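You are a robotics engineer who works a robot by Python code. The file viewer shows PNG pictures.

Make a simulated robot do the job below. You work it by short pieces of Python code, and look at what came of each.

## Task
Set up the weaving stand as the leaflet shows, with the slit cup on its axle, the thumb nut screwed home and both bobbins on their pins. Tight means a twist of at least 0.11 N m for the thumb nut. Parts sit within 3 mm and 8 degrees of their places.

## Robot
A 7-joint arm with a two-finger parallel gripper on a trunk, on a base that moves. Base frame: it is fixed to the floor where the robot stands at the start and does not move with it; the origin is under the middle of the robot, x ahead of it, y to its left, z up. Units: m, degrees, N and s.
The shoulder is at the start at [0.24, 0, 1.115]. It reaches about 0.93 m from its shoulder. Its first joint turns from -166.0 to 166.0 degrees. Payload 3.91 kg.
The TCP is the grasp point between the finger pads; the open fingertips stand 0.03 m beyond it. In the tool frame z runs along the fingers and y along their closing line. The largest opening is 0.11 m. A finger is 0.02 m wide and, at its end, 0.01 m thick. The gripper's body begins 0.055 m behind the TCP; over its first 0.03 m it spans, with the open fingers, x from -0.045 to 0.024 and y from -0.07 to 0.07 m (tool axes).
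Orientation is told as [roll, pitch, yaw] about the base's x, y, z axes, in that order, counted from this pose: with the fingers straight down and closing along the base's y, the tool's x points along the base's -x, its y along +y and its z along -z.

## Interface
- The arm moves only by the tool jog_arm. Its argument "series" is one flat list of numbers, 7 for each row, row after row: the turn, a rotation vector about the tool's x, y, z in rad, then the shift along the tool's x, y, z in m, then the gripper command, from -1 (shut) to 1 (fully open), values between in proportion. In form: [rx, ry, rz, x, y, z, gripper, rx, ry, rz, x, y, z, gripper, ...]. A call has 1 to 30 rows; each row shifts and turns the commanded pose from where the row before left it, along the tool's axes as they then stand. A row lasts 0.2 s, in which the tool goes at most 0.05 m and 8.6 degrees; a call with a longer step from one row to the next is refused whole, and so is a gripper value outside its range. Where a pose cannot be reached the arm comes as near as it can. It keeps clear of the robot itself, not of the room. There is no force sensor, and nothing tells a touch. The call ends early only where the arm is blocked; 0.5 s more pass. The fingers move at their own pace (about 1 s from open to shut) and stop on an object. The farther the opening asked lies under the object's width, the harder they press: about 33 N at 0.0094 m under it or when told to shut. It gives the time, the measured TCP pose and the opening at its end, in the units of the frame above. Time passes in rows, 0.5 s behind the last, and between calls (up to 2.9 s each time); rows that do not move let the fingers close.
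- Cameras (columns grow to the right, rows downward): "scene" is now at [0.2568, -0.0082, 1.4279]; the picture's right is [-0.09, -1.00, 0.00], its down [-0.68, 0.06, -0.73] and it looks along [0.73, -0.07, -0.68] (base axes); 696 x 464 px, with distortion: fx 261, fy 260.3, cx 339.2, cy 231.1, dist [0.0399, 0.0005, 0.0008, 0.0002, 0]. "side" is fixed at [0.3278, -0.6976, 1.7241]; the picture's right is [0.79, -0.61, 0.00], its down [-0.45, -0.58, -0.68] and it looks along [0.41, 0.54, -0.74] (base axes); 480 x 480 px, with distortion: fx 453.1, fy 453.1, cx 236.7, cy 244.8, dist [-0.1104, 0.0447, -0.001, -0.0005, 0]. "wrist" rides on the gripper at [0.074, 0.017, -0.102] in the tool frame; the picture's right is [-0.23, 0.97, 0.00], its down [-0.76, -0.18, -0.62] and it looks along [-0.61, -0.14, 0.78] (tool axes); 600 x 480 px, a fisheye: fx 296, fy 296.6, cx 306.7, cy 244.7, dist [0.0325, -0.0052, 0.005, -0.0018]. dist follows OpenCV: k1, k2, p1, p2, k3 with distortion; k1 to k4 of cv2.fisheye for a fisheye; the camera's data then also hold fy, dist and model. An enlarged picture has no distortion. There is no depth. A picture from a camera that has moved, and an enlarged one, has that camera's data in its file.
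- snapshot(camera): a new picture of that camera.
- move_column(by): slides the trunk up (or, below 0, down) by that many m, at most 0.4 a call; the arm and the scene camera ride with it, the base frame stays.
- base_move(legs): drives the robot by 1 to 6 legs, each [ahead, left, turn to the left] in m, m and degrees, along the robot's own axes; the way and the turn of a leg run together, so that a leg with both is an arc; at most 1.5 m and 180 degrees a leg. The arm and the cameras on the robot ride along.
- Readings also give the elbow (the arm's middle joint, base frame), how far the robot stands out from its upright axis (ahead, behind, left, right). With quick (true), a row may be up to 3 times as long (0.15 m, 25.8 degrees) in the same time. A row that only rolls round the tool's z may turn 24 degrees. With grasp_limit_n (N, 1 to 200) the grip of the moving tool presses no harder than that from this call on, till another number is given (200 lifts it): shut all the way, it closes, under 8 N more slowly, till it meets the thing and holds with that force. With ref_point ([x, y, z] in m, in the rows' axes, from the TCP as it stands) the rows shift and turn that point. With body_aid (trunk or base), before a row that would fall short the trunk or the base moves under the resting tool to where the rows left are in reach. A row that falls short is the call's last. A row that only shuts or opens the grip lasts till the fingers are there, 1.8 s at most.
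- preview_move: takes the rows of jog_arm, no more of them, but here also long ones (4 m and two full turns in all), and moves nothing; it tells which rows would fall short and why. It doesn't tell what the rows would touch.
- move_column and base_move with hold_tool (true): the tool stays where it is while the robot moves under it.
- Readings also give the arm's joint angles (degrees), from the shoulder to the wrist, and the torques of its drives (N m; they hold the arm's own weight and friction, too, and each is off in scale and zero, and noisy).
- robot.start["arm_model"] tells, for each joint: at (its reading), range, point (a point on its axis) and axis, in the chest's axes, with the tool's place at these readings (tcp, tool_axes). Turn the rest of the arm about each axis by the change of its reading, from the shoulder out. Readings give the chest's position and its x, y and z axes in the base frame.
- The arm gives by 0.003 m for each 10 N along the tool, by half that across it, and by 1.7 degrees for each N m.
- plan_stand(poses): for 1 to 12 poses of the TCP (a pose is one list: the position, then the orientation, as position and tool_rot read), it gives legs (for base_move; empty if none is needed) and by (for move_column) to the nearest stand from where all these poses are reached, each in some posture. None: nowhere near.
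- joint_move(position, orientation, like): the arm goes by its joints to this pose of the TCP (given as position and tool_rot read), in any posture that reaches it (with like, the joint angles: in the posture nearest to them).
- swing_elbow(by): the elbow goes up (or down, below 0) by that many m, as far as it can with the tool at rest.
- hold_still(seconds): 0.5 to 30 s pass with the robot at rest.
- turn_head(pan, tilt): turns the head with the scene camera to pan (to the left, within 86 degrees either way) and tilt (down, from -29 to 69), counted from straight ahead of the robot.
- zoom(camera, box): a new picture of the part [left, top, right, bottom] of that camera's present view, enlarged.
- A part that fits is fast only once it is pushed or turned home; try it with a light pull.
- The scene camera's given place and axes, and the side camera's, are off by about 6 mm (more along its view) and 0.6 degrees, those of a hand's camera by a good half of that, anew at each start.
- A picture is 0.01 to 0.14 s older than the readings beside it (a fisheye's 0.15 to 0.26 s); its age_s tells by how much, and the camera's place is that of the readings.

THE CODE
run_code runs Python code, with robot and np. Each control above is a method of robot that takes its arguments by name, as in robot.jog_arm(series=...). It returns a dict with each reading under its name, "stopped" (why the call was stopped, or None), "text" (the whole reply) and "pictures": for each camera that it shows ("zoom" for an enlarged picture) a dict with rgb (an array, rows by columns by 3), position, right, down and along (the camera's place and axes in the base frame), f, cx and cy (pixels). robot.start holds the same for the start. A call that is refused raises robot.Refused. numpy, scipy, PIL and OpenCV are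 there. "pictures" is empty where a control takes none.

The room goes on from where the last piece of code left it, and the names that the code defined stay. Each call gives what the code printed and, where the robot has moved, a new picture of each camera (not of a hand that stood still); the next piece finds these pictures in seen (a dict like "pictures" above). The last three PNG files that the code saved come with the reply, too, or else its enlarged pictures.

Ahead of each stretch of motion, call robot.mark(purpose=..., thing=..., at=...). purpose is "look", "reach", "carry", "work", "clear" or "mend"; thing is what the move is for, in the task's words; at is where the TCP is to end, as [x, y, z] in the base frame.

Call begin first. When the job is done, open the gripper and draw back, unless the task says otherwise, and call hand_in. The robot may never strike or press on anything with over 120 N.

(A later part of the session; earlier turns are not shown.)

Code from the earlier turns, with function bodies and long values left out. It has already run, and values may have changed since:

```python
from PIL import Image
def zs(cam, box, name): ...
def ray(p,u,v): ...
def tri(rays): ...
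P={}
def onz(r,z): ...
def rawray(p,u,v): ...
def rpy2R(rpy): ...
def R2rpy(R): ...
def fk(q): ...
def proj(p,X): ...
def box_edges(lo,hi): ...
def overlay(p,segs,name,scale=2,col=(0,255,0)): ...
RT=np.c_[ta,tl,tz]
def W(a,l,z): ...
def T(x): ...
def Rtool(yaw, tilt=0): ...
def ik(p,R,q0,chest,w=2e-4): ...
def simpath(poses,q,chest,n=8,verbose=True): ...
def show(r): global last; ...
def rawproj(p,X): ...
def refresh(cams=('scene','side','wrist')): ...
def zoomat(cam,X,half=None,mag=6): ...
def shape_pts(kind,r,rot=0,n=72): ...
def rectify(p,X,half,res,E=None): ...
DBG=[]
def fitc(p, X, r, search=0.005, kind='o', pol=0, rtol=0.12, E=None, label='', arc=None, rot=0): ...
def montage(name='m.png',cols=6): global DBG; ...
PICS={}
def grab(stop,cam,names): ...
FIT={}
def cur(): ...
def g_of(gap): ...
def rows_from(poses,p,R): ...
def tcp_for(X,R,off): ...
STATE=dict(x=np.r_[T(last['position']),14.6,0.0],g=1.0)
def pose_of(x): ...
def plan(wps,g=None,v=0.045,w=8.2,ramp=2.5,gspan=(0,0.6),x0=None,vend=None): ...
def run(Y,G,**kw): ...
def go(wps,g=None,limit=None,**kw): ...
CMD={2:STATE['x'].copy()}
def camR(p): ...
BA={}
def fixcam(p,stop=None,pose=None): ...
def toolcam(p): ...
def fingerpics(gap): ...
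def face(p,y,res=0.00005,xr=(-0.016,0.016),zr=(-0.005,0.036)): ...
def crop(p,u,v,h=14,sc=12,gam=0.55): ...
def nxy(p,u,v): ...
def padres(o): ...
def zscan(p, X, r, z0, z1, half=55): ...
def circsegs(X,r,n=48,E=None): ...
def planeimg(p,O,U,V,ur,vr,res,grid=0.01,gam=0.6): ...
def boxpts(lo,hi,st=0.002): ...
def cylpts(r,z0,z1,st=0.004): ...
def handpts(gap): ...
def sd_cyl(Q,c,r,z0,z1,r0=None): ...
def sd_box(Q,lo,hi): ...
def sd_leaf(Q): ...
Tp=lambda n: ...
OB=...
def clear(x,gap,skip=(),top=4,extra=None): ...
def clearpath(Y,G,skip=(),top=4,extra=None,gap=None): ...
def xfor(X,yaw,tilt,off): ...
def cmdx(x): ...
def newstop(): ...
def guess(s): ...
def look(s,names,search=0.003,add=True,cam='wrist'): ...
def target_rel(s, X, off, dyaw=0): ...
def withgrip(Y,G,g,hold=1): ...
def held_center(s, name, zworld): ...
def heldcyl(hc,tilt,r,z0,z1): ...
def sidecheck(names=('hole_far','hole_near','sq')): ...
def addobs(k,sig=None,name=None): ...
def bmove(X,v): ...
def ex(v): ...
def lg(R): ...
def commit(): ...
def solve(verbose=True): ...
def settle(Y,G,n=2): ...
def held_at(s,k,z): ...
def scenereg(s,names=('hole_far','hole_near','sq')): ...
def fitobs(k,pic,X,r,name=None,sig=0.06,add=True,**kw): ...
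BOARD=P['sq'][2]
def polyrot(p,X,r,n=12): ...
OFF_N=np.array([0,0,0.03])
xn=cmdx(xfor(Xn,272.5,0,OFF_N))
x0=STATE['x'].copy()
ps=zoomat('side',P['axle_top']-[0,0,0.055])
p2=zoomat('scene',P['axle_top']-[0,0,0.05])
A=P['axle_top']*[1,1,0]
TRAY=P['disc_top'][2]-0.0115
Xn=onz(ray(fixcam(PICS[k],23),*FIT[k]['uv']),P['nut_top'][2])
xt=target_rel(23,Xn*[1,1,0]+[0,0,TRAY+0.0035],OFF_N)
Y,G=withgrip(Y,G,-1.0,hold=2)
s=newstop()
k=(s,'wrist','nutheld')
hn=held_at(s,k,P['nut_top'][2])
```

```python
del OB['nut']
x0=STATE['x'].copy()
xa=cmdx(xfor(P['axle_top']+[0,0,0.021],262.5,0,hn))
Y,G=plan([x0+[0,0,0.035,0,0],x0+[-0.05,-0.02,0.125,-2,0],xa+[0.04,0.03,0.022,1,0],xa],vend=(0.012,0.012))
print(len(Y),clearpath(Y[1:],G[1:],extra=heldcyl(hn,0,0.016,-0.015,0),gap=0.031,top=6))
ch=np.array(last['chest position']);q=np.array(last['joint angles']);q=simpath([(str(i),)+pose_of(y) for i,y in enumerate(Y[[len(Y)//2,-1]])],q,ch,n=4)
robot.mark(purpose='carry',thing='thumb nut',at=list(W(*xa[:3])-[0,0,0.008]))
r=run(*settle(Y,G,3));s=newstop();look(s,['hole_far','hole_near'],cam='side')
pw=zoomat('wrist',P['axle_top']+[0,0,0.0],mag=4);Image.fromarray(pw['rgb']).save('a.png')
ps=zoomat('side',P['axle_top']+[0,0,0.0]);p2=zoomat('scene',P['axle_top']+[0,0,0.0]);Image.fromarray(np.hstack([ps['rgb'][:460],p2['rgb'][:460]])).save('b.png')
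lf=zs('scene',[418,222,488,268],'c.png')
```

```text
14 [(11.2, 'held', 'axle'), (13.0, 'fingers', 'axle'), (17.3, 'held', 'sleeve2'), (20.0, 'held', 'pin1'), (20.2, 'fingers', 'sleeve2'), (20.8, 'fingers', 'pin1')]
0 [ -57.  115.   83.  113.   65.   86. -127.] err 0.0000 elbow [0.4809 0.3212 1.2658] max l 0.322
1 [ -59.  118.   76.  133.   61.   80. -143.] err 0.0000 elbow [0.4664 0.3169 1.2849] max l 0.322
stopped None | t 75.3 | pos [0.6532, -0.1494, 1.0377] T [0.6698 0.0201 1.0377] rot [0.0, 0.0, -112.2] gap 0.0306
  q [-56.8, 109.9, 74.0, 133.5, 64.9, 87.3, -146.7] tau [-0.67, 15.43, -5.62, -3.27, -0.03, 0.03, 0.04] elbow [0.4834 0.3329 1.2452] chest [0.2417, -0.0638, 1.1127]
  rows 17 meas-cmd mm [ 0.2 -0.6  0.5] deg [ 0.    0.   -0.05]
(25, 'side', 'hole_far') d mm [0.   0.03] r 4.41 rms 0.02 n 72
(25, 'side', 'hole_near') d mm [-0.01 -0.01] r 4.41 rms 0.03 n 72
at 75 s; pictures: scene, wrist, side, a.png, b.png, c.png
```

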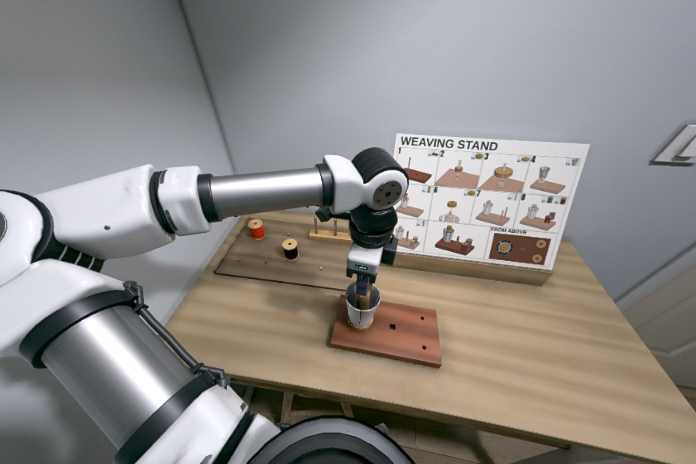

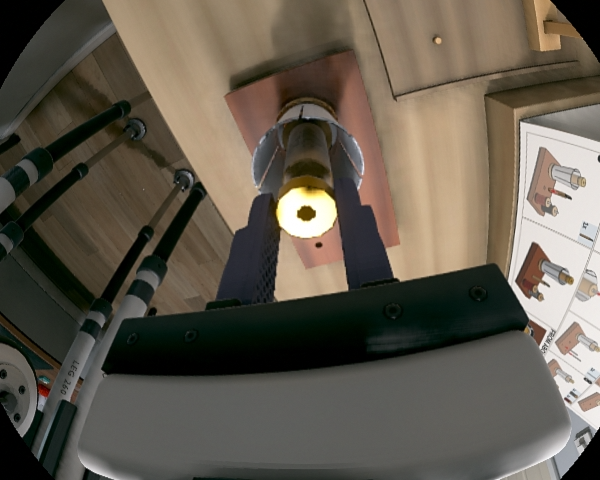

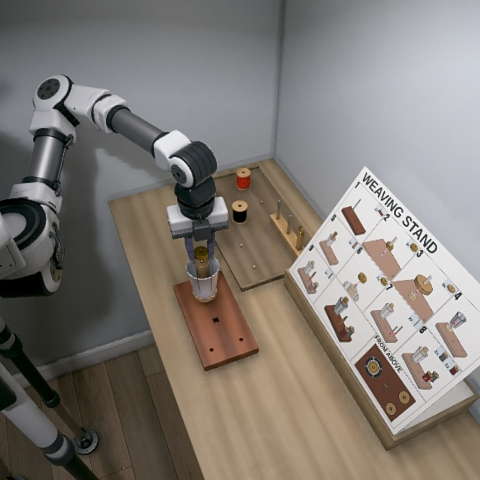

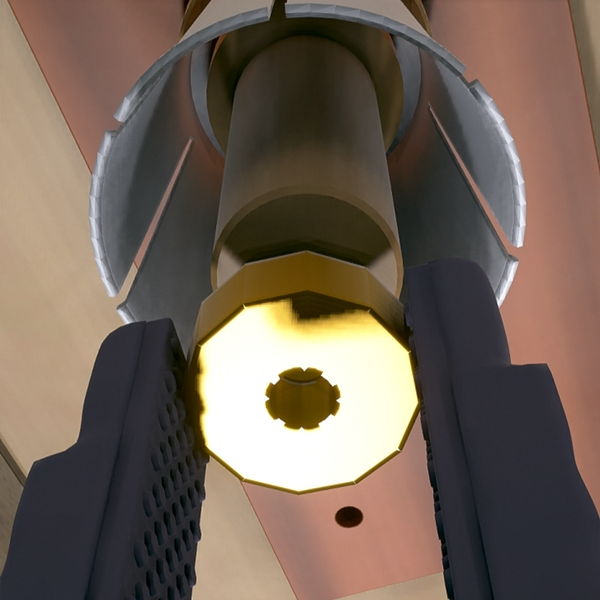

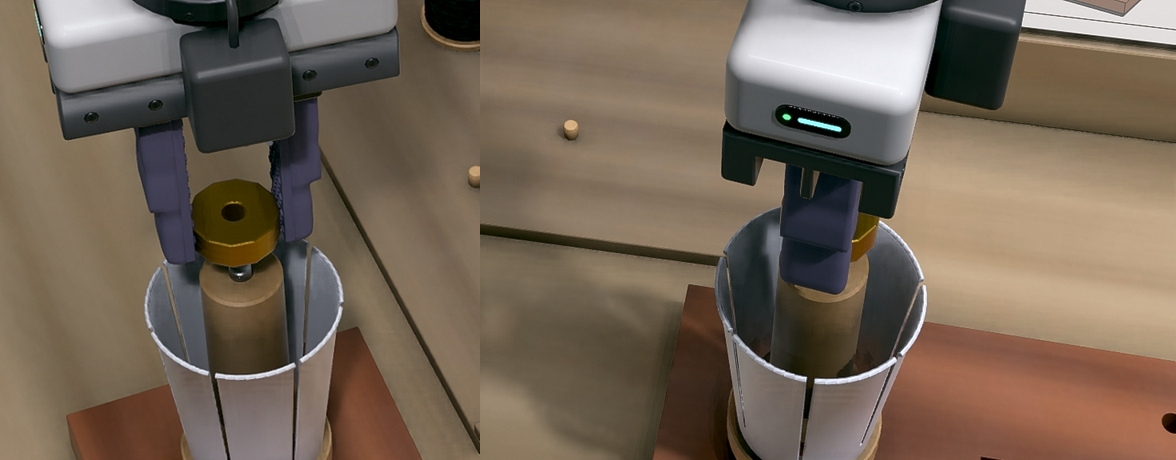

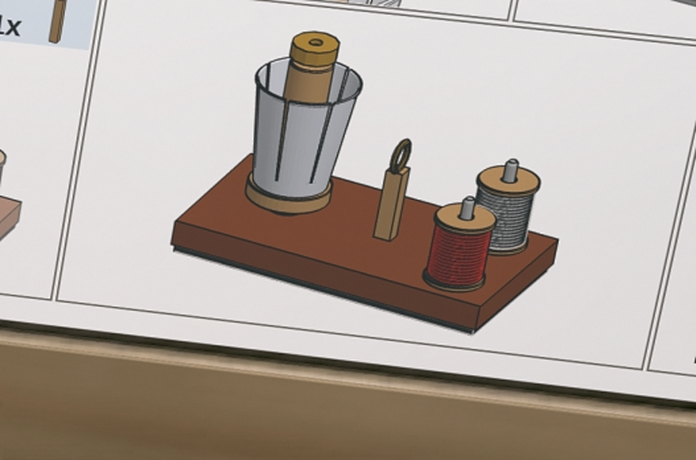

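```python
DBG.clear()
look(25,['hole_near'],search=0.003)
k=(25,'wrist','sl_on');PICS[k]=p=zoomat('wrist',P['sl_on']);FIT[k]=f=fitc(fixcam(p,pose=guess(25)),P['sl_on'],0.015,search=0.002,arc=(85,85),rtol=0.02,label='sl');addobs(k,0.12);print(np.round(RT.T@(f['X']-P['sl_on'])*1e3,2),f['r'],f['n'])
e=solve(False)
p_,R_=BA[('tcp',25)];P['nut25']=p_+R_@hn
pn=zoomat('wrist',P['nut25'])
fitobs((25,'wrist','nut25'),pn,P['nut25'],0.0149,pol=-1,rtol=0.02,search=0.001,sig=0.12,arc=(265,130))
fitobs((25,'side','nut25'),ps,P['nut25'],0.0155,rtol=0.03,search=0.002,sig=0.2)
fitobs((25,'side','nuthole'),ps,P['nut25'],0.0045,rtol=0.08,search=0.002,pol=1,add=False)
e=solve(False);montage()
p_,R_=BA[('tcp',25)];print('nut-axle',np.round(RT.T@(P['nut25']-P['axle_top'])*1e3,2),'by grip',np.round(RT.T@(p_+R_@hn-P['axle_top'])*1e3,2),R_.T@(P['nut25']-p_))
```

```text
(25, 'wrist', 'hole_near') d mm [-0.06 -0.05] r 4.46 rms 0.03 n 72
[ 0.12 -0.09  0.  ] 0.015002179682341457 25
cost 147.7 dof 522 board [ 0.01 -0.03 -0.02] worst [(('wrist', 'sl_on'), [-0.04, -0.01]), (('side', 'hole_far'), [0.01, 0.02]), (('side', 'hole_near'), [0.01, -0.01]), (('wrist', 'hole_near'), [0.0, 0.0])]
(25, 'wrist', 'nut25') d mm [ 0.03 -0.16] r 14.85 rms 0.12 n 42
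(25, 'side', 'nut25') d mm [-0.31 -1.07] r 15.60 rms 0.13 n 58
(25, 'side', 'nuthole') d mm [-0.39 -1.01] r 4.18 rms 0.06 n 71
cost 147.7 dof 526 board [ 0.01 -0.03 -0.02] worst [(('wrist', 'sl_on'), [-0.03, -0.01]), (('side', 'hole_far'), [0.01, 0.02]), (('side', 'nut25'), [0.02, -0.0]), (('side', 'hole_near'), [0.01, -0.01])]
nut-axle [-0.68 -0.61 20.1 ] by grip [-0.56 -0.06 20.72] [-5.05049527e-04 -6.46468773e-07  1.85437953e-02]
at 75 s; pictures: m.png
```

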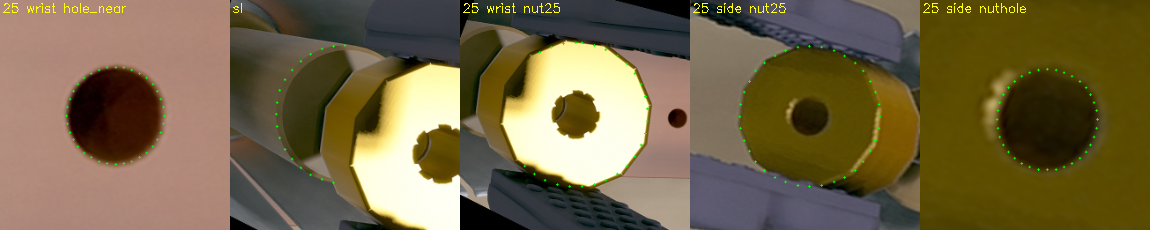

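```python
def nutside(zguess,label='nut'):
    # nut's bore seen from the side camera; on the axle's axis this gives its height
    X=P['axle_top']*[1,1,0]+[0,0,zguess];p=zoomat('side',X);q=fixcam(p)
    f=fitc(q,X,0.0042,search=0.004,pol=1,rtol=0.08,label=label);o,d=ray(q,*f['uv'])
    t=((X-o)[:2]@d[:2])/(d[:2]@d[:2]);Y=o+t*d
    print('bore top over tip mm %.2f'%((Y[2]-P['axle_top'][2])*1e3),'across %.2f'%(np.cross(d[:2]/np.linalg.norm(d[:2]),(Y-X)[:2])*1e3),'r %.2f n %d'%(f['r']*1e3,f['n']))
    return p,Y[2]
x0=STATE['x'].copy();d=np.array([0.0005,0.00025])
Y=np.array([x0+[d[0]*a,d[1]*a,-z,0,0] for a,z in((0.8,0.002),(1,0.0042),(1,0.0062),(1,0.008))]);G=np.full(len(Y),-1.)
r=run(*settle(Y,G,2));s=newstop()
p,z=nutside(P['axle_top'][2]+0.012);Image.fromarray(p['rgb']).save('a.png')
pw=zoomat('wrist',P['axle_top']+[0,0,0.008]);Image.fromarray(pw['rgb']).save('b.png')
k=(s,'wrist','sl_on');PICS[k]=p=zoomat('wrist',P['sl_on']);FIT[k]=f=fitc(fixcam(p,pose=guess(s)),P['sl_on'],0.015,search=0.002,arc=(85,60),rtol=0.005,label='sl');print(np.round(RT.T@(f['X']-P['sl_on'])*1e3,2),f['r'],f['n'])
def nutintool(pw,z=0.018):
    X=np.array([0,0,z]);f=fitc(toolcam(pw),X,0.0149,search=0.002,pol=-1,rtol=0.02,E=np.eye(3),arc=(180,130),label='in tool');print('in tool',np.round(f['X']*1e3,2),'r %.2f'%(f['r']*1e3));return f
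nutintool(pw);nutintool(pn);montage()
```

```text
stopped None | t 76.6 | pos [0.6535, -0.1499, 1.0306] T [0.6702 0.0197 1.0306] rot [0.0, 0.0, -112.2] gap 0.0306
  q [-56.6, 109.5, 75.3, 133.9, 66.0, 86.6, -146.9] tau [-0.83, 15.48, -5.92, -2.42, 0.04, -0.08, 0.02] elbow [0.4875 0.3317 1.2422] chest [0.2417, -0.0638, 1.1127]
  rows 6 meas-cmd mm [ 0.2 -1.2  1.4] deg [ 0.    0.   -0.05]
bore top over tip mm 11.90 across 0.11 r 4.17 n 72
[-1.22 -2.3   0.  ] 0.01527817381717251 17
in tool [-0.07  0.07 18.  ] r 14.76
in tool [-0.16  0.17 18.  ] r 14.84
at 77 s; pictures: scene, wrist, side, a.png, b.png, m.png
```

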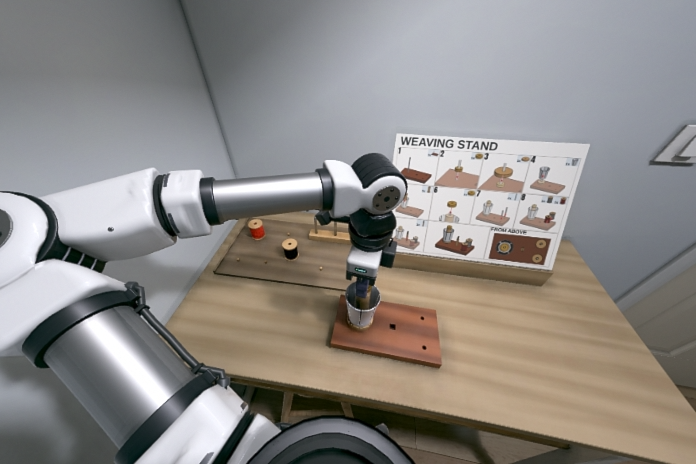

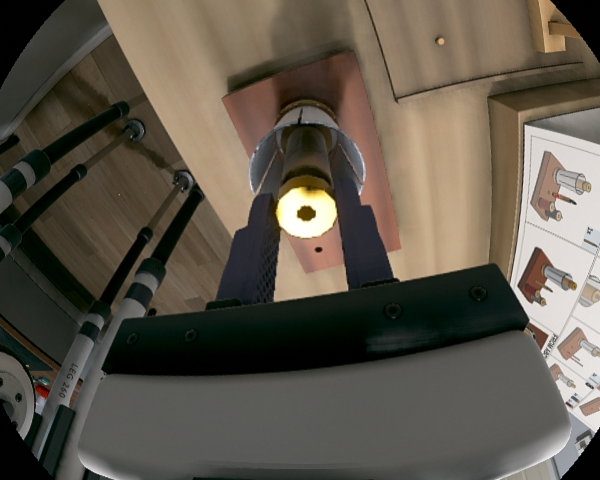

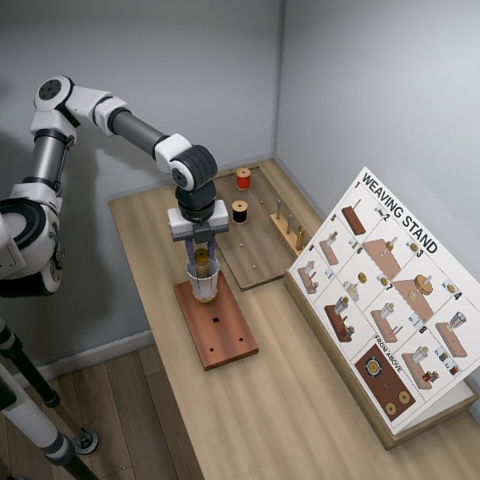

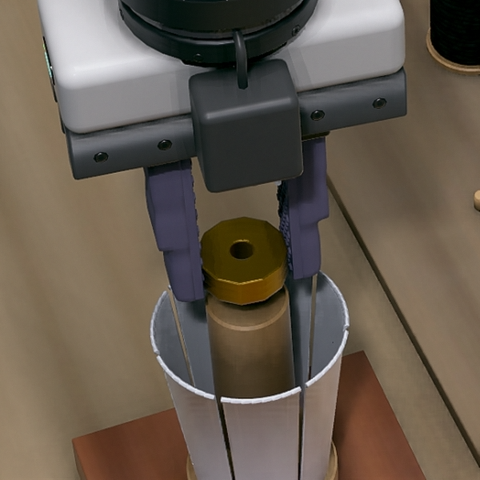

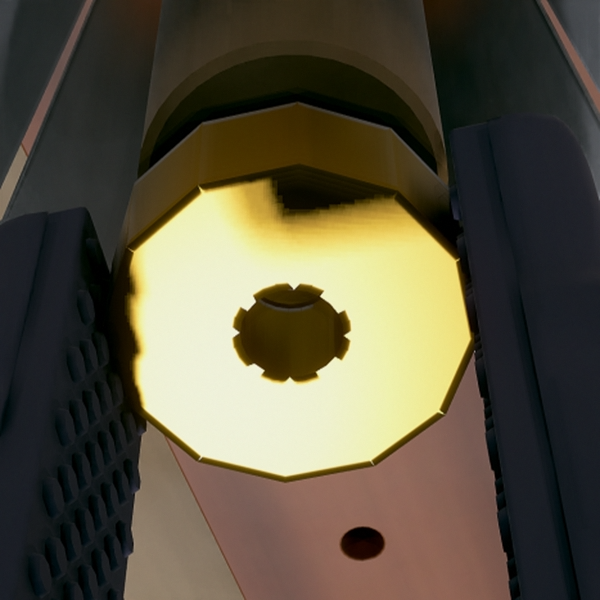

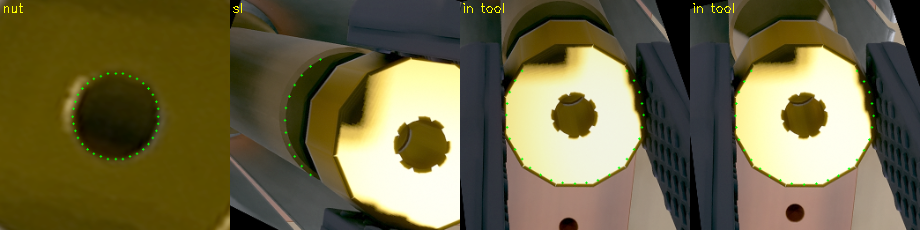

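```python
x0=STATE['x'].copy()
Y=np.array([x0+[0,0,-z,0,0] for z in(0.0013,0.0025)]);G=np.full(len(Y),-1.)
r=run(*settle(Y,G,1));s=newstop()
p,z=nutside(P['axle_top'][2]+0.010);Image.fromarray(p['rgb']).save('a.png')
pw=zoomat('wrist',P['axle_top']+[0,0,0.008]);nutintool(pw);DBG.clear()
```

```text
stopped None | t 77.4 | pos [0.6536, -0.1492, 1.0263] T [0.6701 0.0204 1.0263] rot [-0.1, 0.0, -112.2] gap 0.0306
  q [-56.6, 109.4, 75.7, 134.1, 66.4, 86.3, -147.0] tau [-0.46, 15.14, -5.42, -2.68, -0.01, -0.02, 0.05] elbow [0.4846 0.3303 1.2411] chest [0.2417, -0.0638, 1.1127]
  rows 3 meas-cmd mm [ 0.1 -0.5 -0.4] deg [ 0.01  0.1  -0.05]
bore top over tip mm 9.28 across 0.11 r 4.16 n 72
in tool [-0.15  0.17 18.  ] r 14.83
at 77 s; pictures: scene, wrist, side, a.png
```

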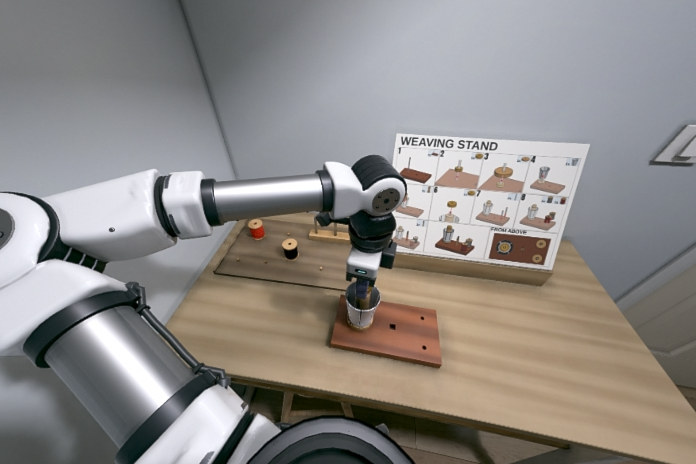

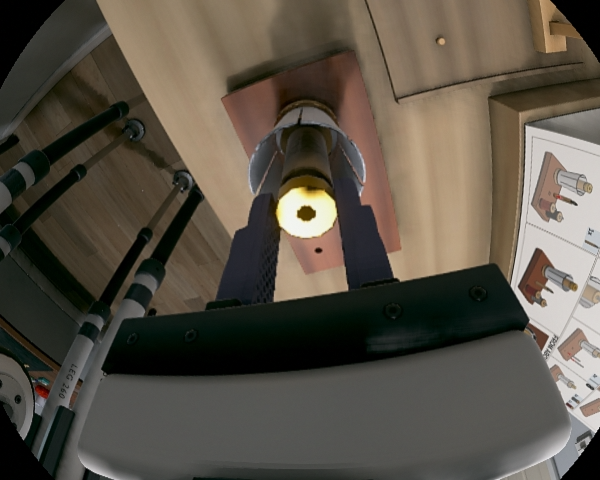

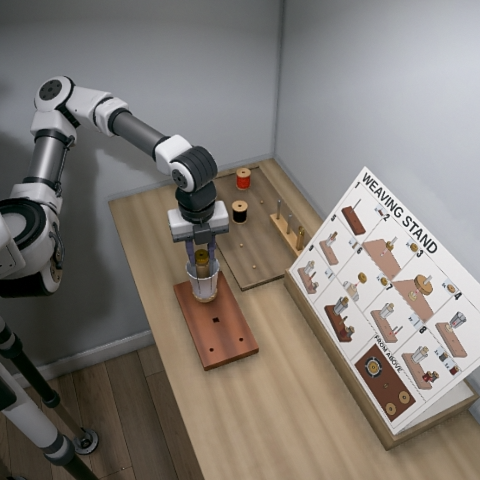

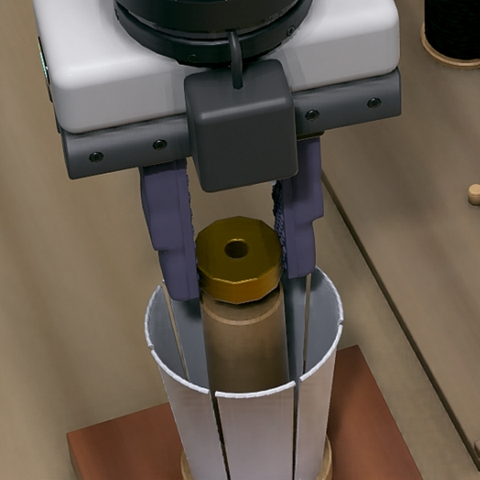

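```python
x0=STATE['x'].copy()
Y=np.array([x0+[0,0,-z,0,0] for z in(0.0013,0.0025)]);G=np.full(len(Y),-1.)
r=run(*settle(Y,G,1));s=newstop()
p,z=nutside(P['axle_top'][2]+0.008);Image.fromarray(p['rgb']).save('a.png')
pw=zoomat('wrist',P['axle_top']+[0,0,0.008]);nutintool(pw);DBG.clear();Image.fromarray((255*(pw['rgb']/255.)**0.6).astype(np.uint8)).save('b.png')
p=zoomat('side',P['nut_top']);Image.fromarray(p['rgb']).save('c.png')
```

```text
stopped None | t 78.1 | pos [0.6538, -0.1489, 1.0261] T [0.6702 0.0207 1.0261] rot [0.0, 0.1, -112.2] gap 0.0306
  q [-56.6, 109.4, 75.9, 134.2, 66.7, 86.2, -147.0] tau [-0.83, 14.92, -5.11, -2.64, -0.24, -0.09, 0.05] elbow [0.4846 0.3303 1.2411] chest [0.2414, -0.0637, 1.1128]
  rows 3 meas-cmd mm [ 0.2 -0.2  1.9] deg [ 0.1  -0.01 -0.05]
bore top over tip mm 7.95 across 0.21 r 4.21 n 72
in tool [-0.22  0.24 18.  ] r 14.76
at 78 s; pictures: scene, wrist, side, a.png, b.png, c.png
```

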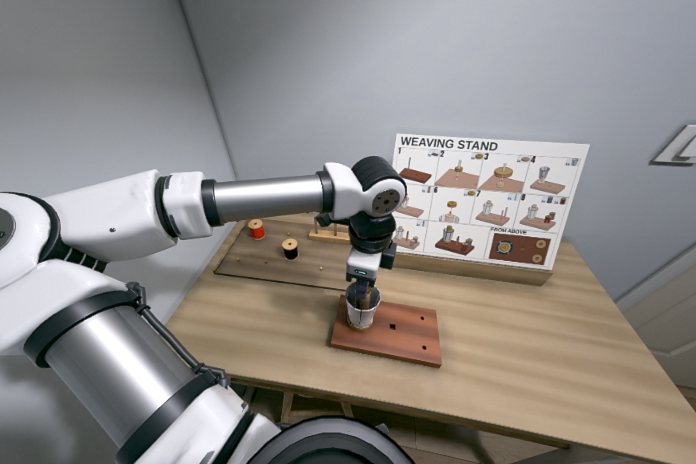

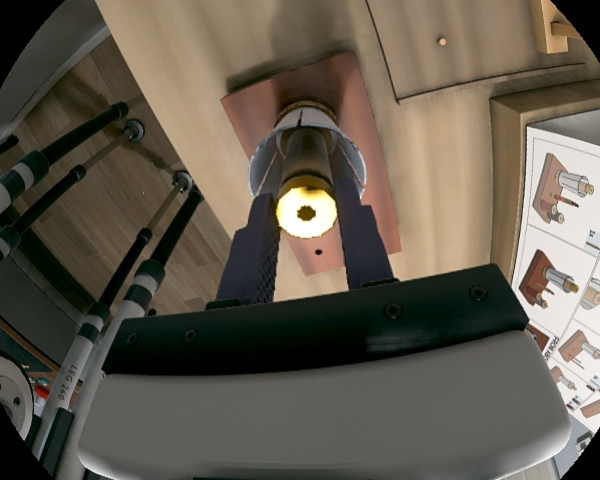

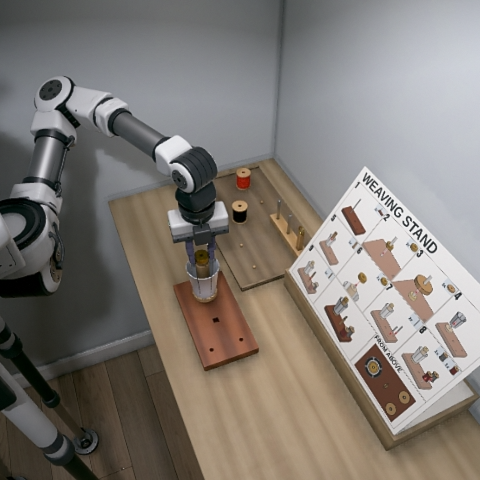

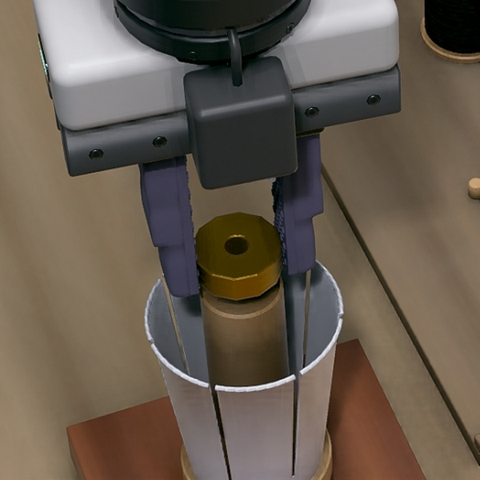

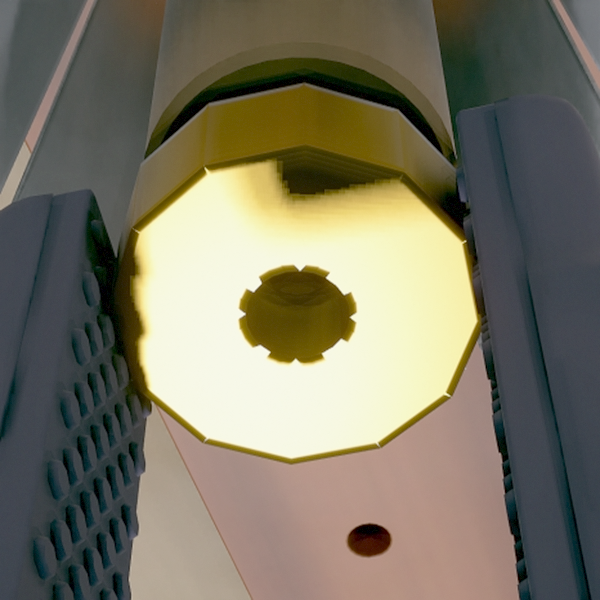

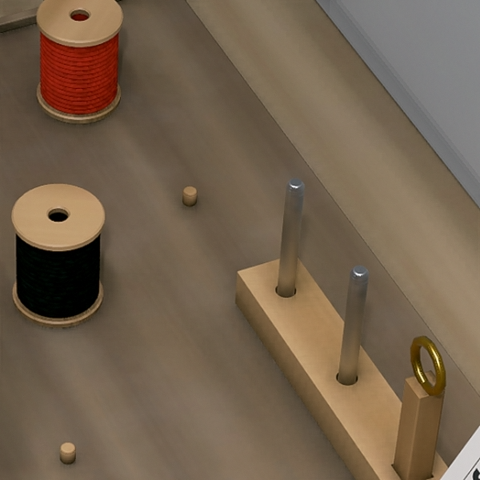

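```python
def rollrows(x0,dyaw,dz=0,wmax=23.5,ramp=2.0):
    n=1
    while True:
        k=np.arange(n)+0.5;sp=np.minimum(1,np.minimum(k+0.4,n-k+0.4)/ramp)
        if sp.sum()*wmax>=abs(dyaw): break
        n+=1
    u=np.cumsum(sp)/sp.sum();return np.array([x0+[0,0,dz*t,dyaw*t,0] for t in u])
robot.mark(purpose='work',thing='thumb nut',at=list(W(*STATE['x'][:3])-[0,0,0.005]))
Y=rollrows(STATE['x'].copy(),-315,-0.00125*315/360,wmax=20);G=np.full(len(Y),-1.)
r=run(*settle(Y,G,1));s=newstop()
p,z=nutside(P['axle_top'][2]+0.007);Image.fromarray(p['rgb']).save('a.png');sc=sidecheck()
pw=zoomat('wrist',P['axle_top']+[0,0,0.008]);nutintool(pw);montage();Image.fromarray((255*(pw['rgb']/255.)**0.6).astype(np.uint8)).save('b.png')
```

```text
stopped None | t 81.9 | pos [0.6531, -0.1501, 1.0237] T [0.6698 0.0194 1.0237] rot [-0.1, 0.2, -67.3] gap 0.0306
  q [-51.9, 94.6, 70.5, 134.1, 72.8, 100.7, 162.8] tau [-0.72, 16.2, -5.32, -1.96, 0.59, -0.14, 0.11] elbow [0.5156 0.3389 1.154 ] chest [0.2413, -0.0637, 1.1122]
  rows 18 meas-cmd mm [-0.2 -1.5  0.6] deg [ 0.1   0.2  -0.15]
bore top over tip mm 6.69 across -0.04 r 4.03 n 49
hole_far [0.01 0.03] r 4.41 rms 0.03 rot -1.1
hole_near [-0.01 -0.01] r 4.40 rms 0.03 rot -1.1
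sq [ 0.1  -0.12] r 6.47 rms 0.04 rot -1.2
in tool [0.0e+00 1.0e-02 1.8e+01] r 14.80
at 82 s; pictures: scene, wrist, side, a.png, m.png, b.png
```

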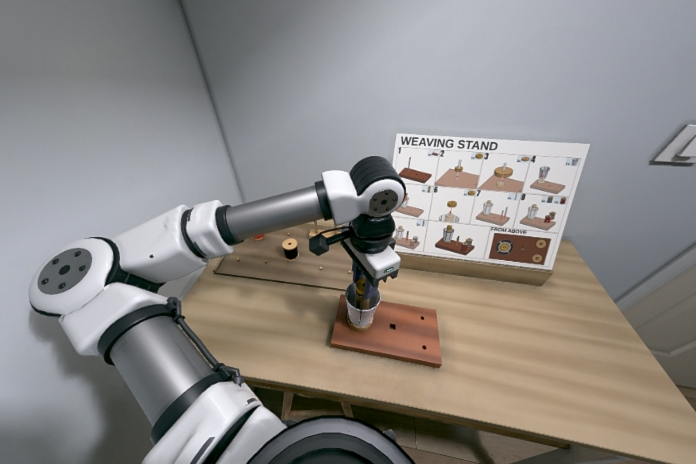

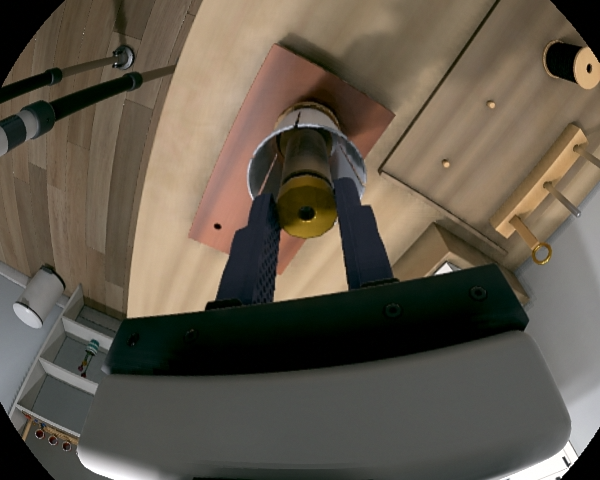

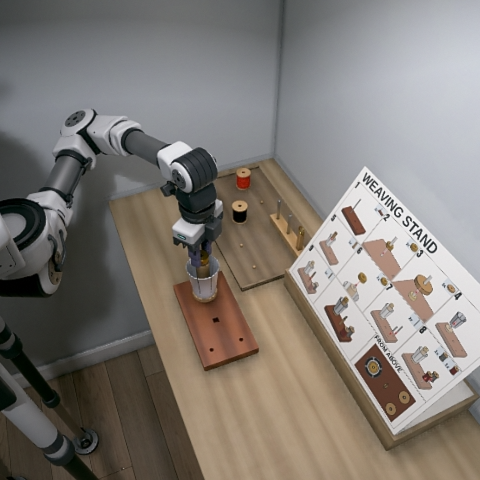

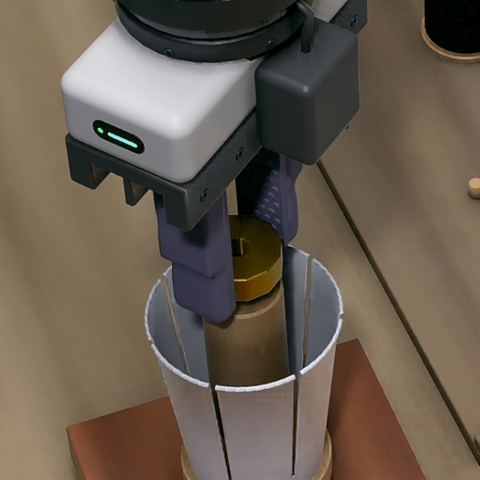

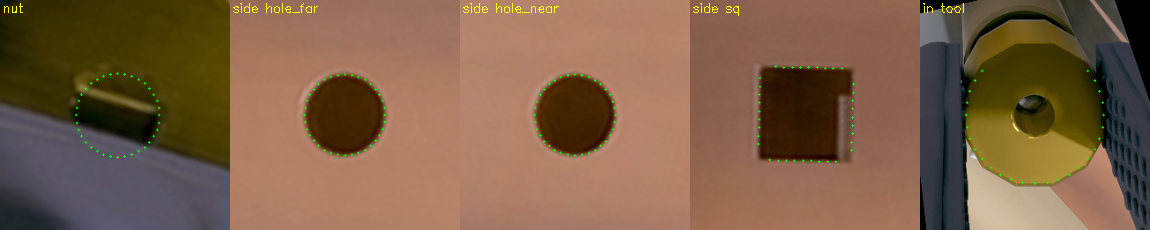

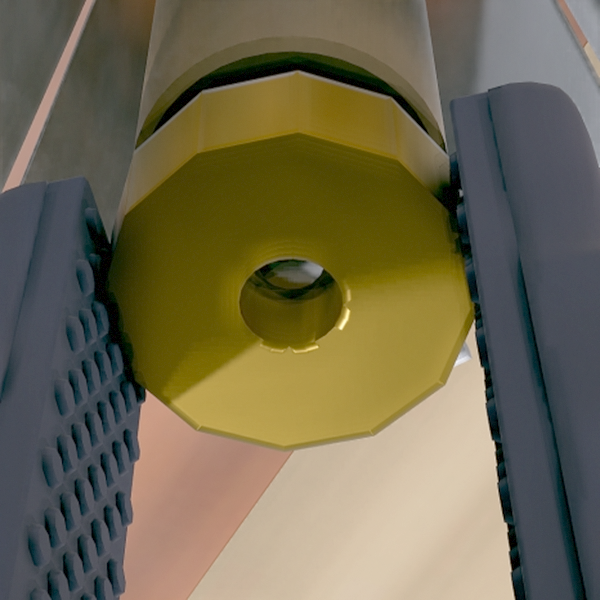

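```python
def regrip(back=330,dz=0.0005,limit=20):
    x0=STATE['x'].copy();Y=rollrows(x0,back,dz,wmax=23.5)
    Y=np.vstack([x0[None],Y,Y[-1:],Y[-1:]]);G=np.r_[np.full(len(Y)-1,g_of(0.04)),-1.]
    return run(Y,G,grasp_limit_n=limit)
r=regrip();s=newstop()
p,z=nutside(P['axle_top'][2]+0.007);Image.fromarray(p['rgb']).save('a.png')
pw=zoomat('wrist',P['axle_top']+[0,0,0.008]);nutintool(pw);DBG.clear();Image.fromarray((255*(pw['rgb']/255.)**0.6).astype(np.uint8)).save('b.png')
```

```text
stopped None | t 87.2 | pos [0.6534, -0.1494, 1.0243] T [0.67   0.0201 1.0243] rot [0.1, 0.1, -96.9] gap 0.0306
  q [-57.6, 113.6, 78.0, 134.5, 65.1, 81.7, -160.7] tau [-0.63, 15.03, -5.66, -3.25, -0.14, 0.04, -0.02] elbow [0.4792 0.3226 1.2656] chest [0.2403, -0.0647, 1.1148]
  rows 19 meas-cmd mm [-0.1 -0.8  0.7] deg [ 0.11 -0.09  0.25]
bore top over tip mm 6.92 across 0.09 r 4.23 n 72
in tool [-0.93 -0.2  18.  ] r 15.02
at 87 s; pictures: scene, wrist, side, a.png, b.png
```

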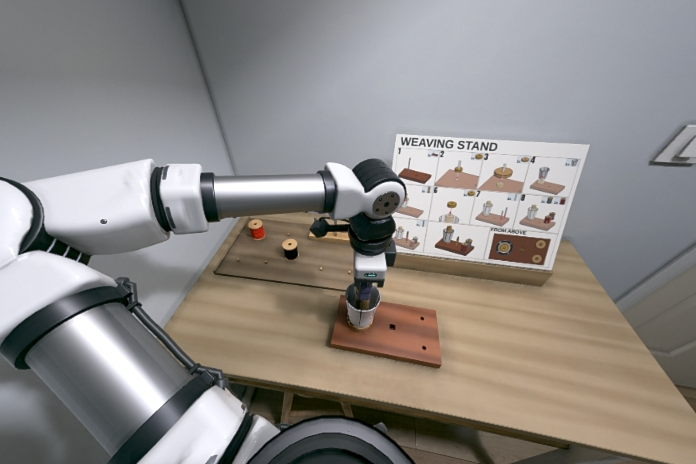

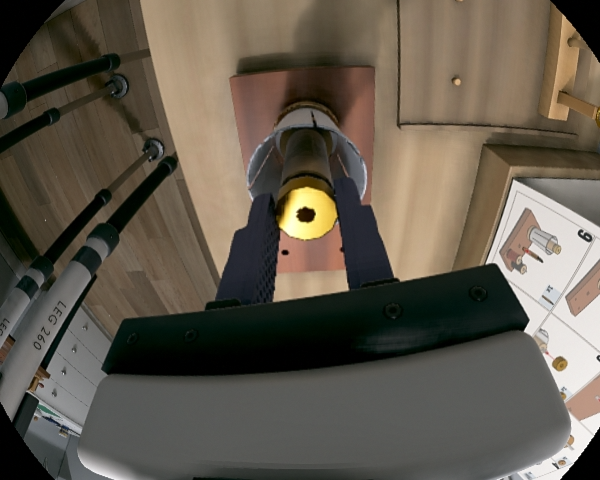

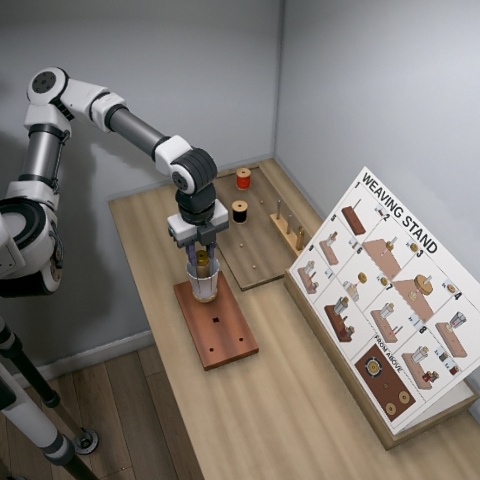

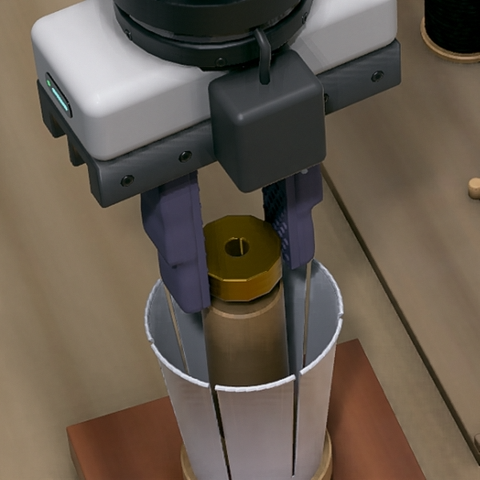

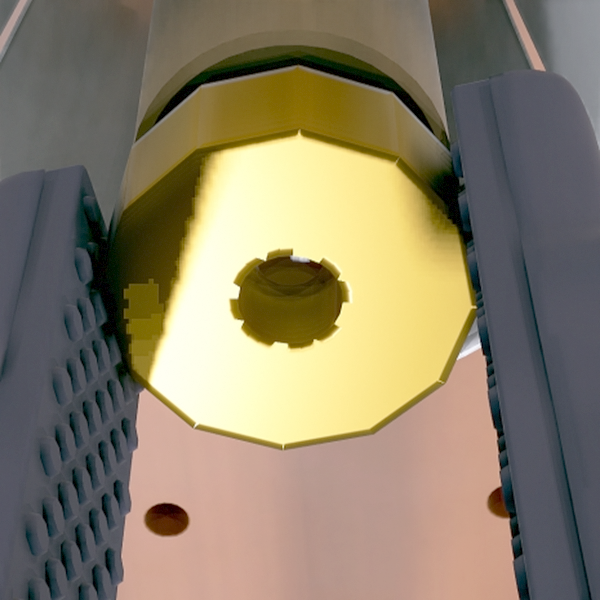

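```python
def stroke(deg=330,limit=6,wmax=22):
    Y=rollrows(STATE['x'].copy(),-deg,-0.00125*deg/360,wmax=wmax);G=np.full(len(Y),-1.)
    return run(Y,G,grasp_limit_n=limit)
def nutangle(p,z):
    return polyrot(fixcam(p),P['axle_top']*[1,1,0]+[0,0,z],0.0156)
r=stroke();sc=sidecheck(('hole_far','hole_near'))
pw=zoomat('wrist',P['axle_top']+[0,0,0.008]);Image.fromarray((255*(pw['rgb']/255.)**0.6).astype(np.uint8)).save('b.png')
r=regrip(dz=0,limit=6);s=newstop()
p,z=nutside(P['axle_top'][2]+0.006);Image.fromarray(p['rgb']).save('a.png')
pw=zoomat('wrist',P['axle_top']+[0,0,0.008]);nutintool(pw);DBG.clear();Image.fromarray((255*(pw['rgb']/255.)**0.6).astype(np.uint8)).save('c.png')
```

```text
stopped None | t 91.0 | pos [0.6536, -0.1504, 1.0214] T [0.6704 0.0192 1.0214] rot [-0.1, 0.2, -67.3] gap 0.0309
  q [-51.5, 92.5, 70.6, 134.4, 74.2, 102.1, 162.3] tau [-1.73, 17.22, -5.89, -2.59, 0.78, 0.43, 0.05] elbow [0.5208 0.34   1.1447] chest [0.2388, -0.064, 1.1165]
  rows 17 meas-cmd mm [ 0.4 -1.7 -1.1] deg [ 0.1   0.2  -0.15]
hole_far [0.02 0.04] r 4.41 rms 0.03 rot -1.1
hole_near [-0.01  0.01] r 4.40 rms 0.03 rot -1.1
stopped None | t 97.5 | pos [0.6536, -0.1499, 1.0209] T [0.6703 0.0197 1.0209] rot [0.2, 0.0, -97.1] gap 0.0307
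  q [-57.0, 110.8, 76.8, 134.4, 66.2, 84.6, -161.6] tau [-0.26, 15.22, -5.6, -2.82, -0.08, 0.04, 0.04] elbow [0.483  0.3324 1.2472] chest [0.2395, -0.0643, 1.1113]
  rows 19 meas-cmd mm [ 0.2 -1.2 -1.6] deg [ 0.03 -0.2   0.05]
bore top over tip mm 5.84 across 0.10 r 4.23 n 70
in tool [-1.44 -0.17 18.  ] r 15.09
at 98 s; pictures: scene, wrist, side, b.png, a.png, c.png
```

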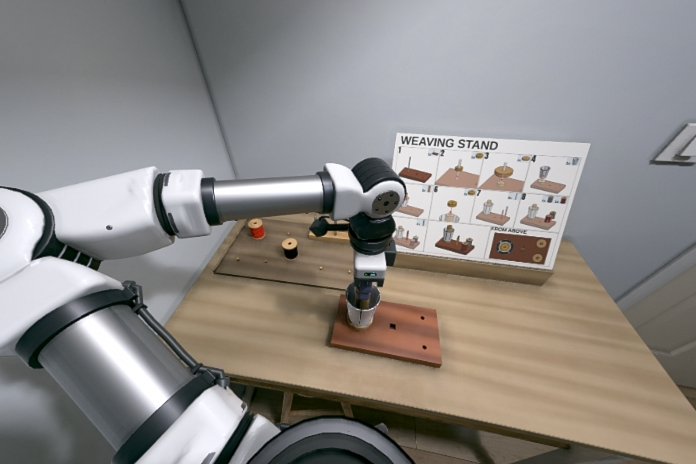

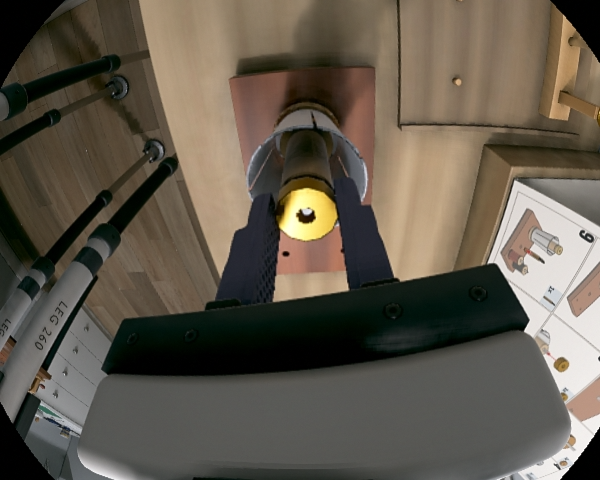

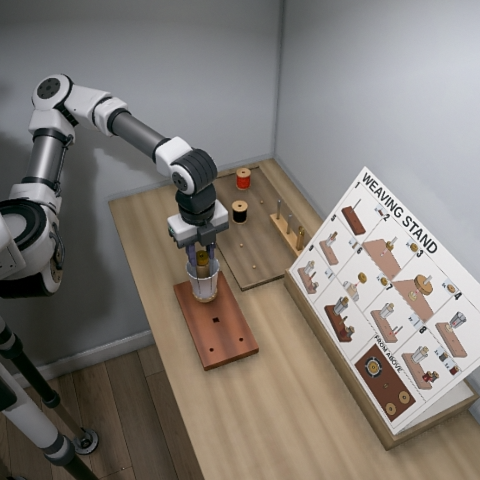

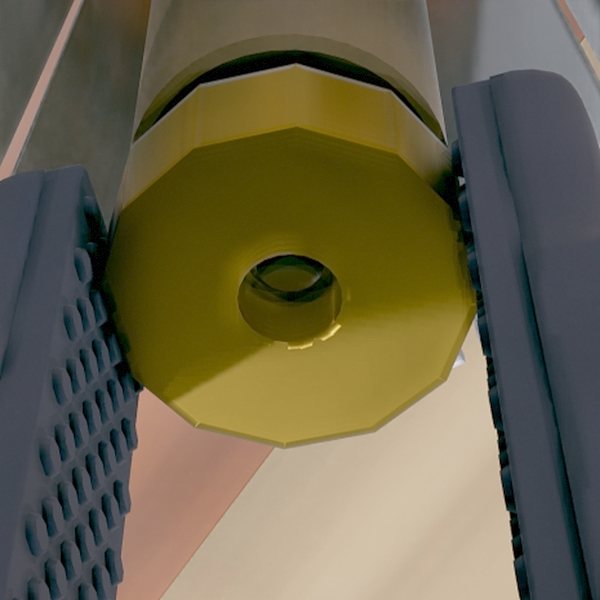

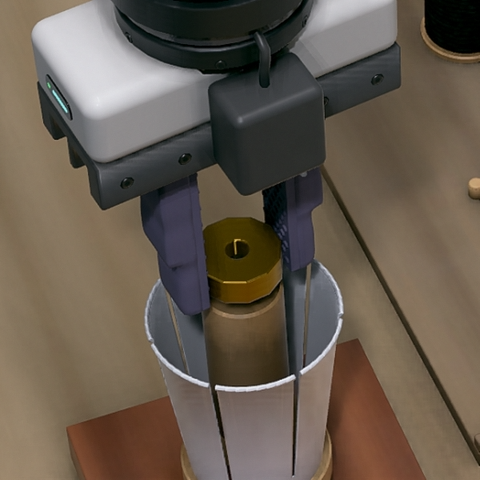

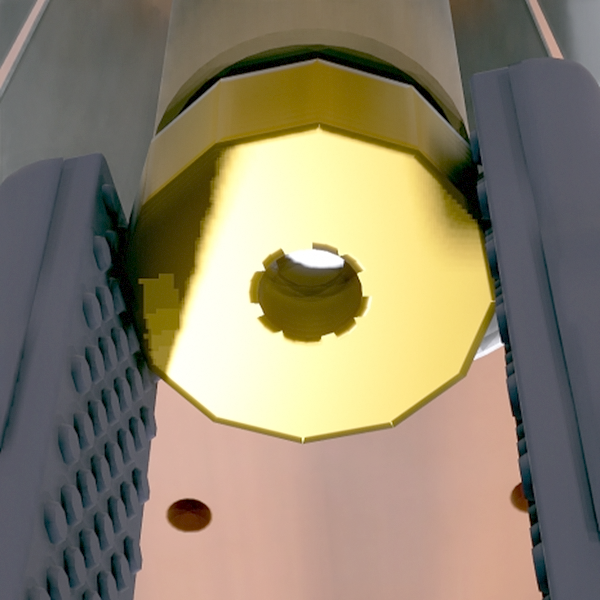

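```python
def cycle(zg,dz=0.0,back=True):
    r=stroke();sc=sidecheck(('hole_far','hole_near'))
    pw=zoomat('wrist',P['axle_top']+[0,0,0.006]);nutintool(pw);Image.fromarray((255*(pw['rgb']/255.)**0.6).astype(np.uint8)).save('b.png')
    ok=max(np.linalg.norm(sc[n]['X']-P[n]) for n in sc)<0.001 and r['joint torques'][6]<0.15 and not r['stopped']
    if not(ok and back): DBG.clear();return False
    r=regrip(dz=dz,limit=6);s=newstop()
    p,z=nutside(P['axle_top'][2]+zg);Image.fromarray(p['rgb']).save('a.png')
    pw=zoomat('wrist',P['axle_top']+[0,0,0.006]);nutintool(pw);DBG.clear();return True
print(cycle(0.0047,dz=0.0025))
```

```text
stopped None | t 101.3 | pos [0.6539, -0.1492, 1.0207] T [0.6704 0.0204 1.0207] rot [0.0, 0.0, -67.3] gap 0.0309
  q [-52.1, 94.0, 71.3, 134.7, 73.8, 100.3, 162.7] tau [-0.99, 16.98, -6.31, -2.07, 0.23, -0.09, -0.05] elbow [0.5181 0.3383 1.1474] chest [0.2398, -0.064, 1.1148]
  rows 17 meas-cmd mm [ 0.4 -0.5 -0.6] deg [ 0.    0.   -0.15]
hole_far [0.02 0.06] r 4.41 rms 0.02 rot -1.1
hole_near [-0.01  0.03] r 4.40 rms 0.03 rot -1.1
in tool [-1.19 -0.2  18.  ] r 15.01
stopped None | t 107.5 | pos [0.6537, -0.1491, 1.0227] T [0.6702 0.0205 1.0227] rot [0.1, 0.0, -96.9] gap 0.0306
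  q [-57.6, 112.9, 77.3, 134.2, 64.8, 82.8, -160.6] tau [0.07, 15.32, -5.18, -2.93, -0.06, -0.07, 0.0] elbow [0.4778 0.3237 1.2577] chest [0.2416, -0.0638, 1.1111]
  rows 19 meas-cmd mm [ 0.1 -0.4 -1.1] deg [ 0.01 -0.1   0.25]
bore top over tip mm 4.70 across 0.05 r 4.27 n 70
in tool [ 0.1   0.31 18.  ] r 14.68
True
at 108 s; pictures: scene, wrist, side, b.png, a.png
```

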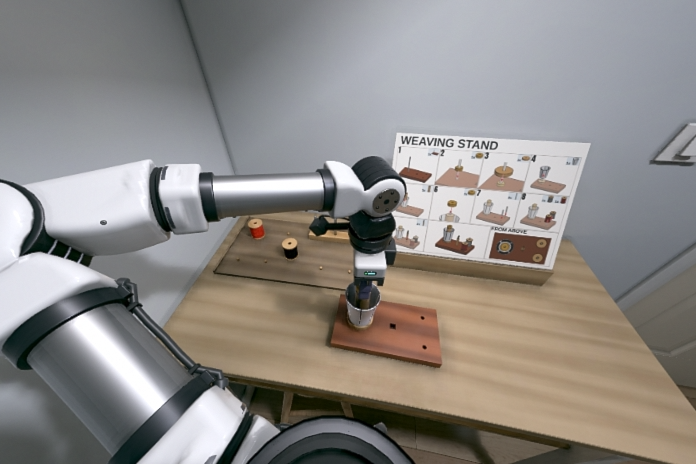

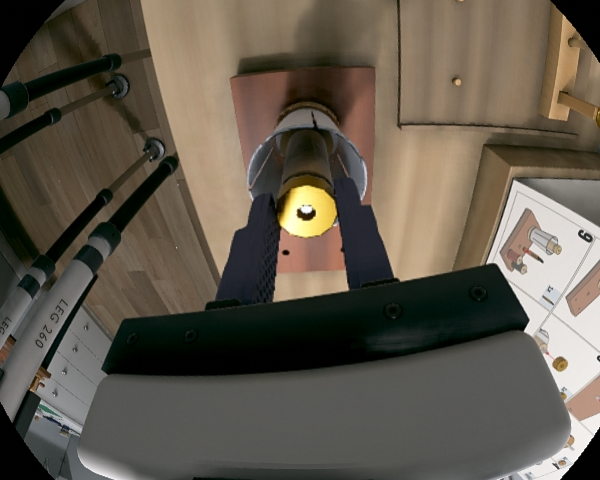

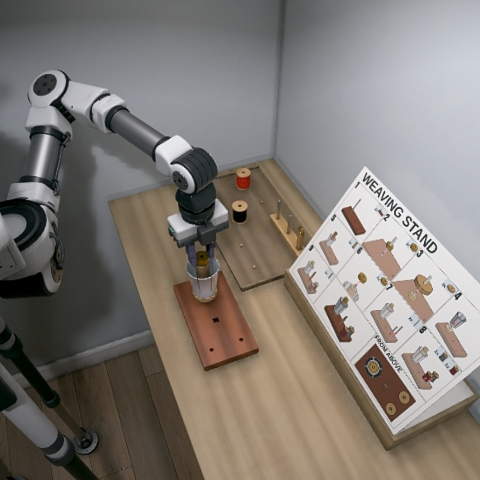

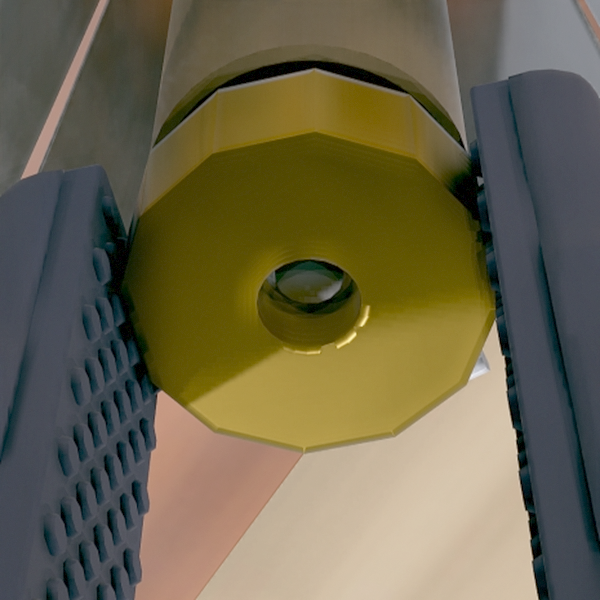

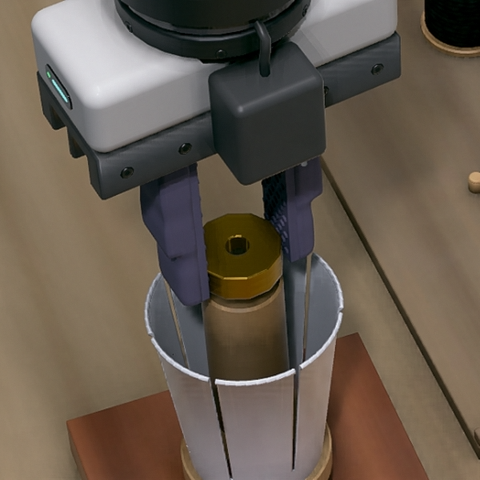

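```python
print(cycle(0.0036,dz=0.0))
```

```text
stopped None | t 111.4 | pos [0.6531, -0.1485, 1.0215] T [0.6694 0.0209 1.0215] rot [-0.1, 0.0, -67.4] gap 0.0312
  q [-51.5, 91.9, 70.7, 134.6, 74.7, 102.1, 162.4] tau [-0.71, 17.04, -5.21, -2.62, 0.81, 0.0, 0.07] elbow [0.5227 0.3364 1.1442] chest [0.241, -0.0645, 1.1178]
  rows 17 meas-cmd mm [-0.6  0.  -1.2] deg [-0.06  0.08 -0.25]
hole_far [0.03 0.07] r 4.41 rms 0.02 rot -1.1
hole_near [-0.    0.04] r 4.39 rms 0.02 rot -1.1
in tool [ 0.48  0.28 18.  ] r 14.70
stopped None | t 118.0 | pos [0.6534, -0.15, 1.0222] T [0.6701 0.0195 1.0222] rot [0.0, -0.2, -96.9] gap 0.0307
  q [-57.3, 112.1, 78.4, 134.7, 66.3, 82.2, -161.2] tau [-0.5, 15.46, -5.99, -2.48, -0.13, 0.0, 0.01] elbow [0.4819 0.329  1.2594] chest [0.2414, -0.0645, 1.1178]
  rows 19 meas-cmd mm [ 0.1 -1.4 -0.5] deg [-0.2  -0.03  0.25]
bore top over tip mm 3.58 across 0.05 r 4.22 n 72
in tool [ 0.12  0.09 18.  ] r 14.74
True
at 118 s; pictures: scene, wrist, side, b.png, a.png
```

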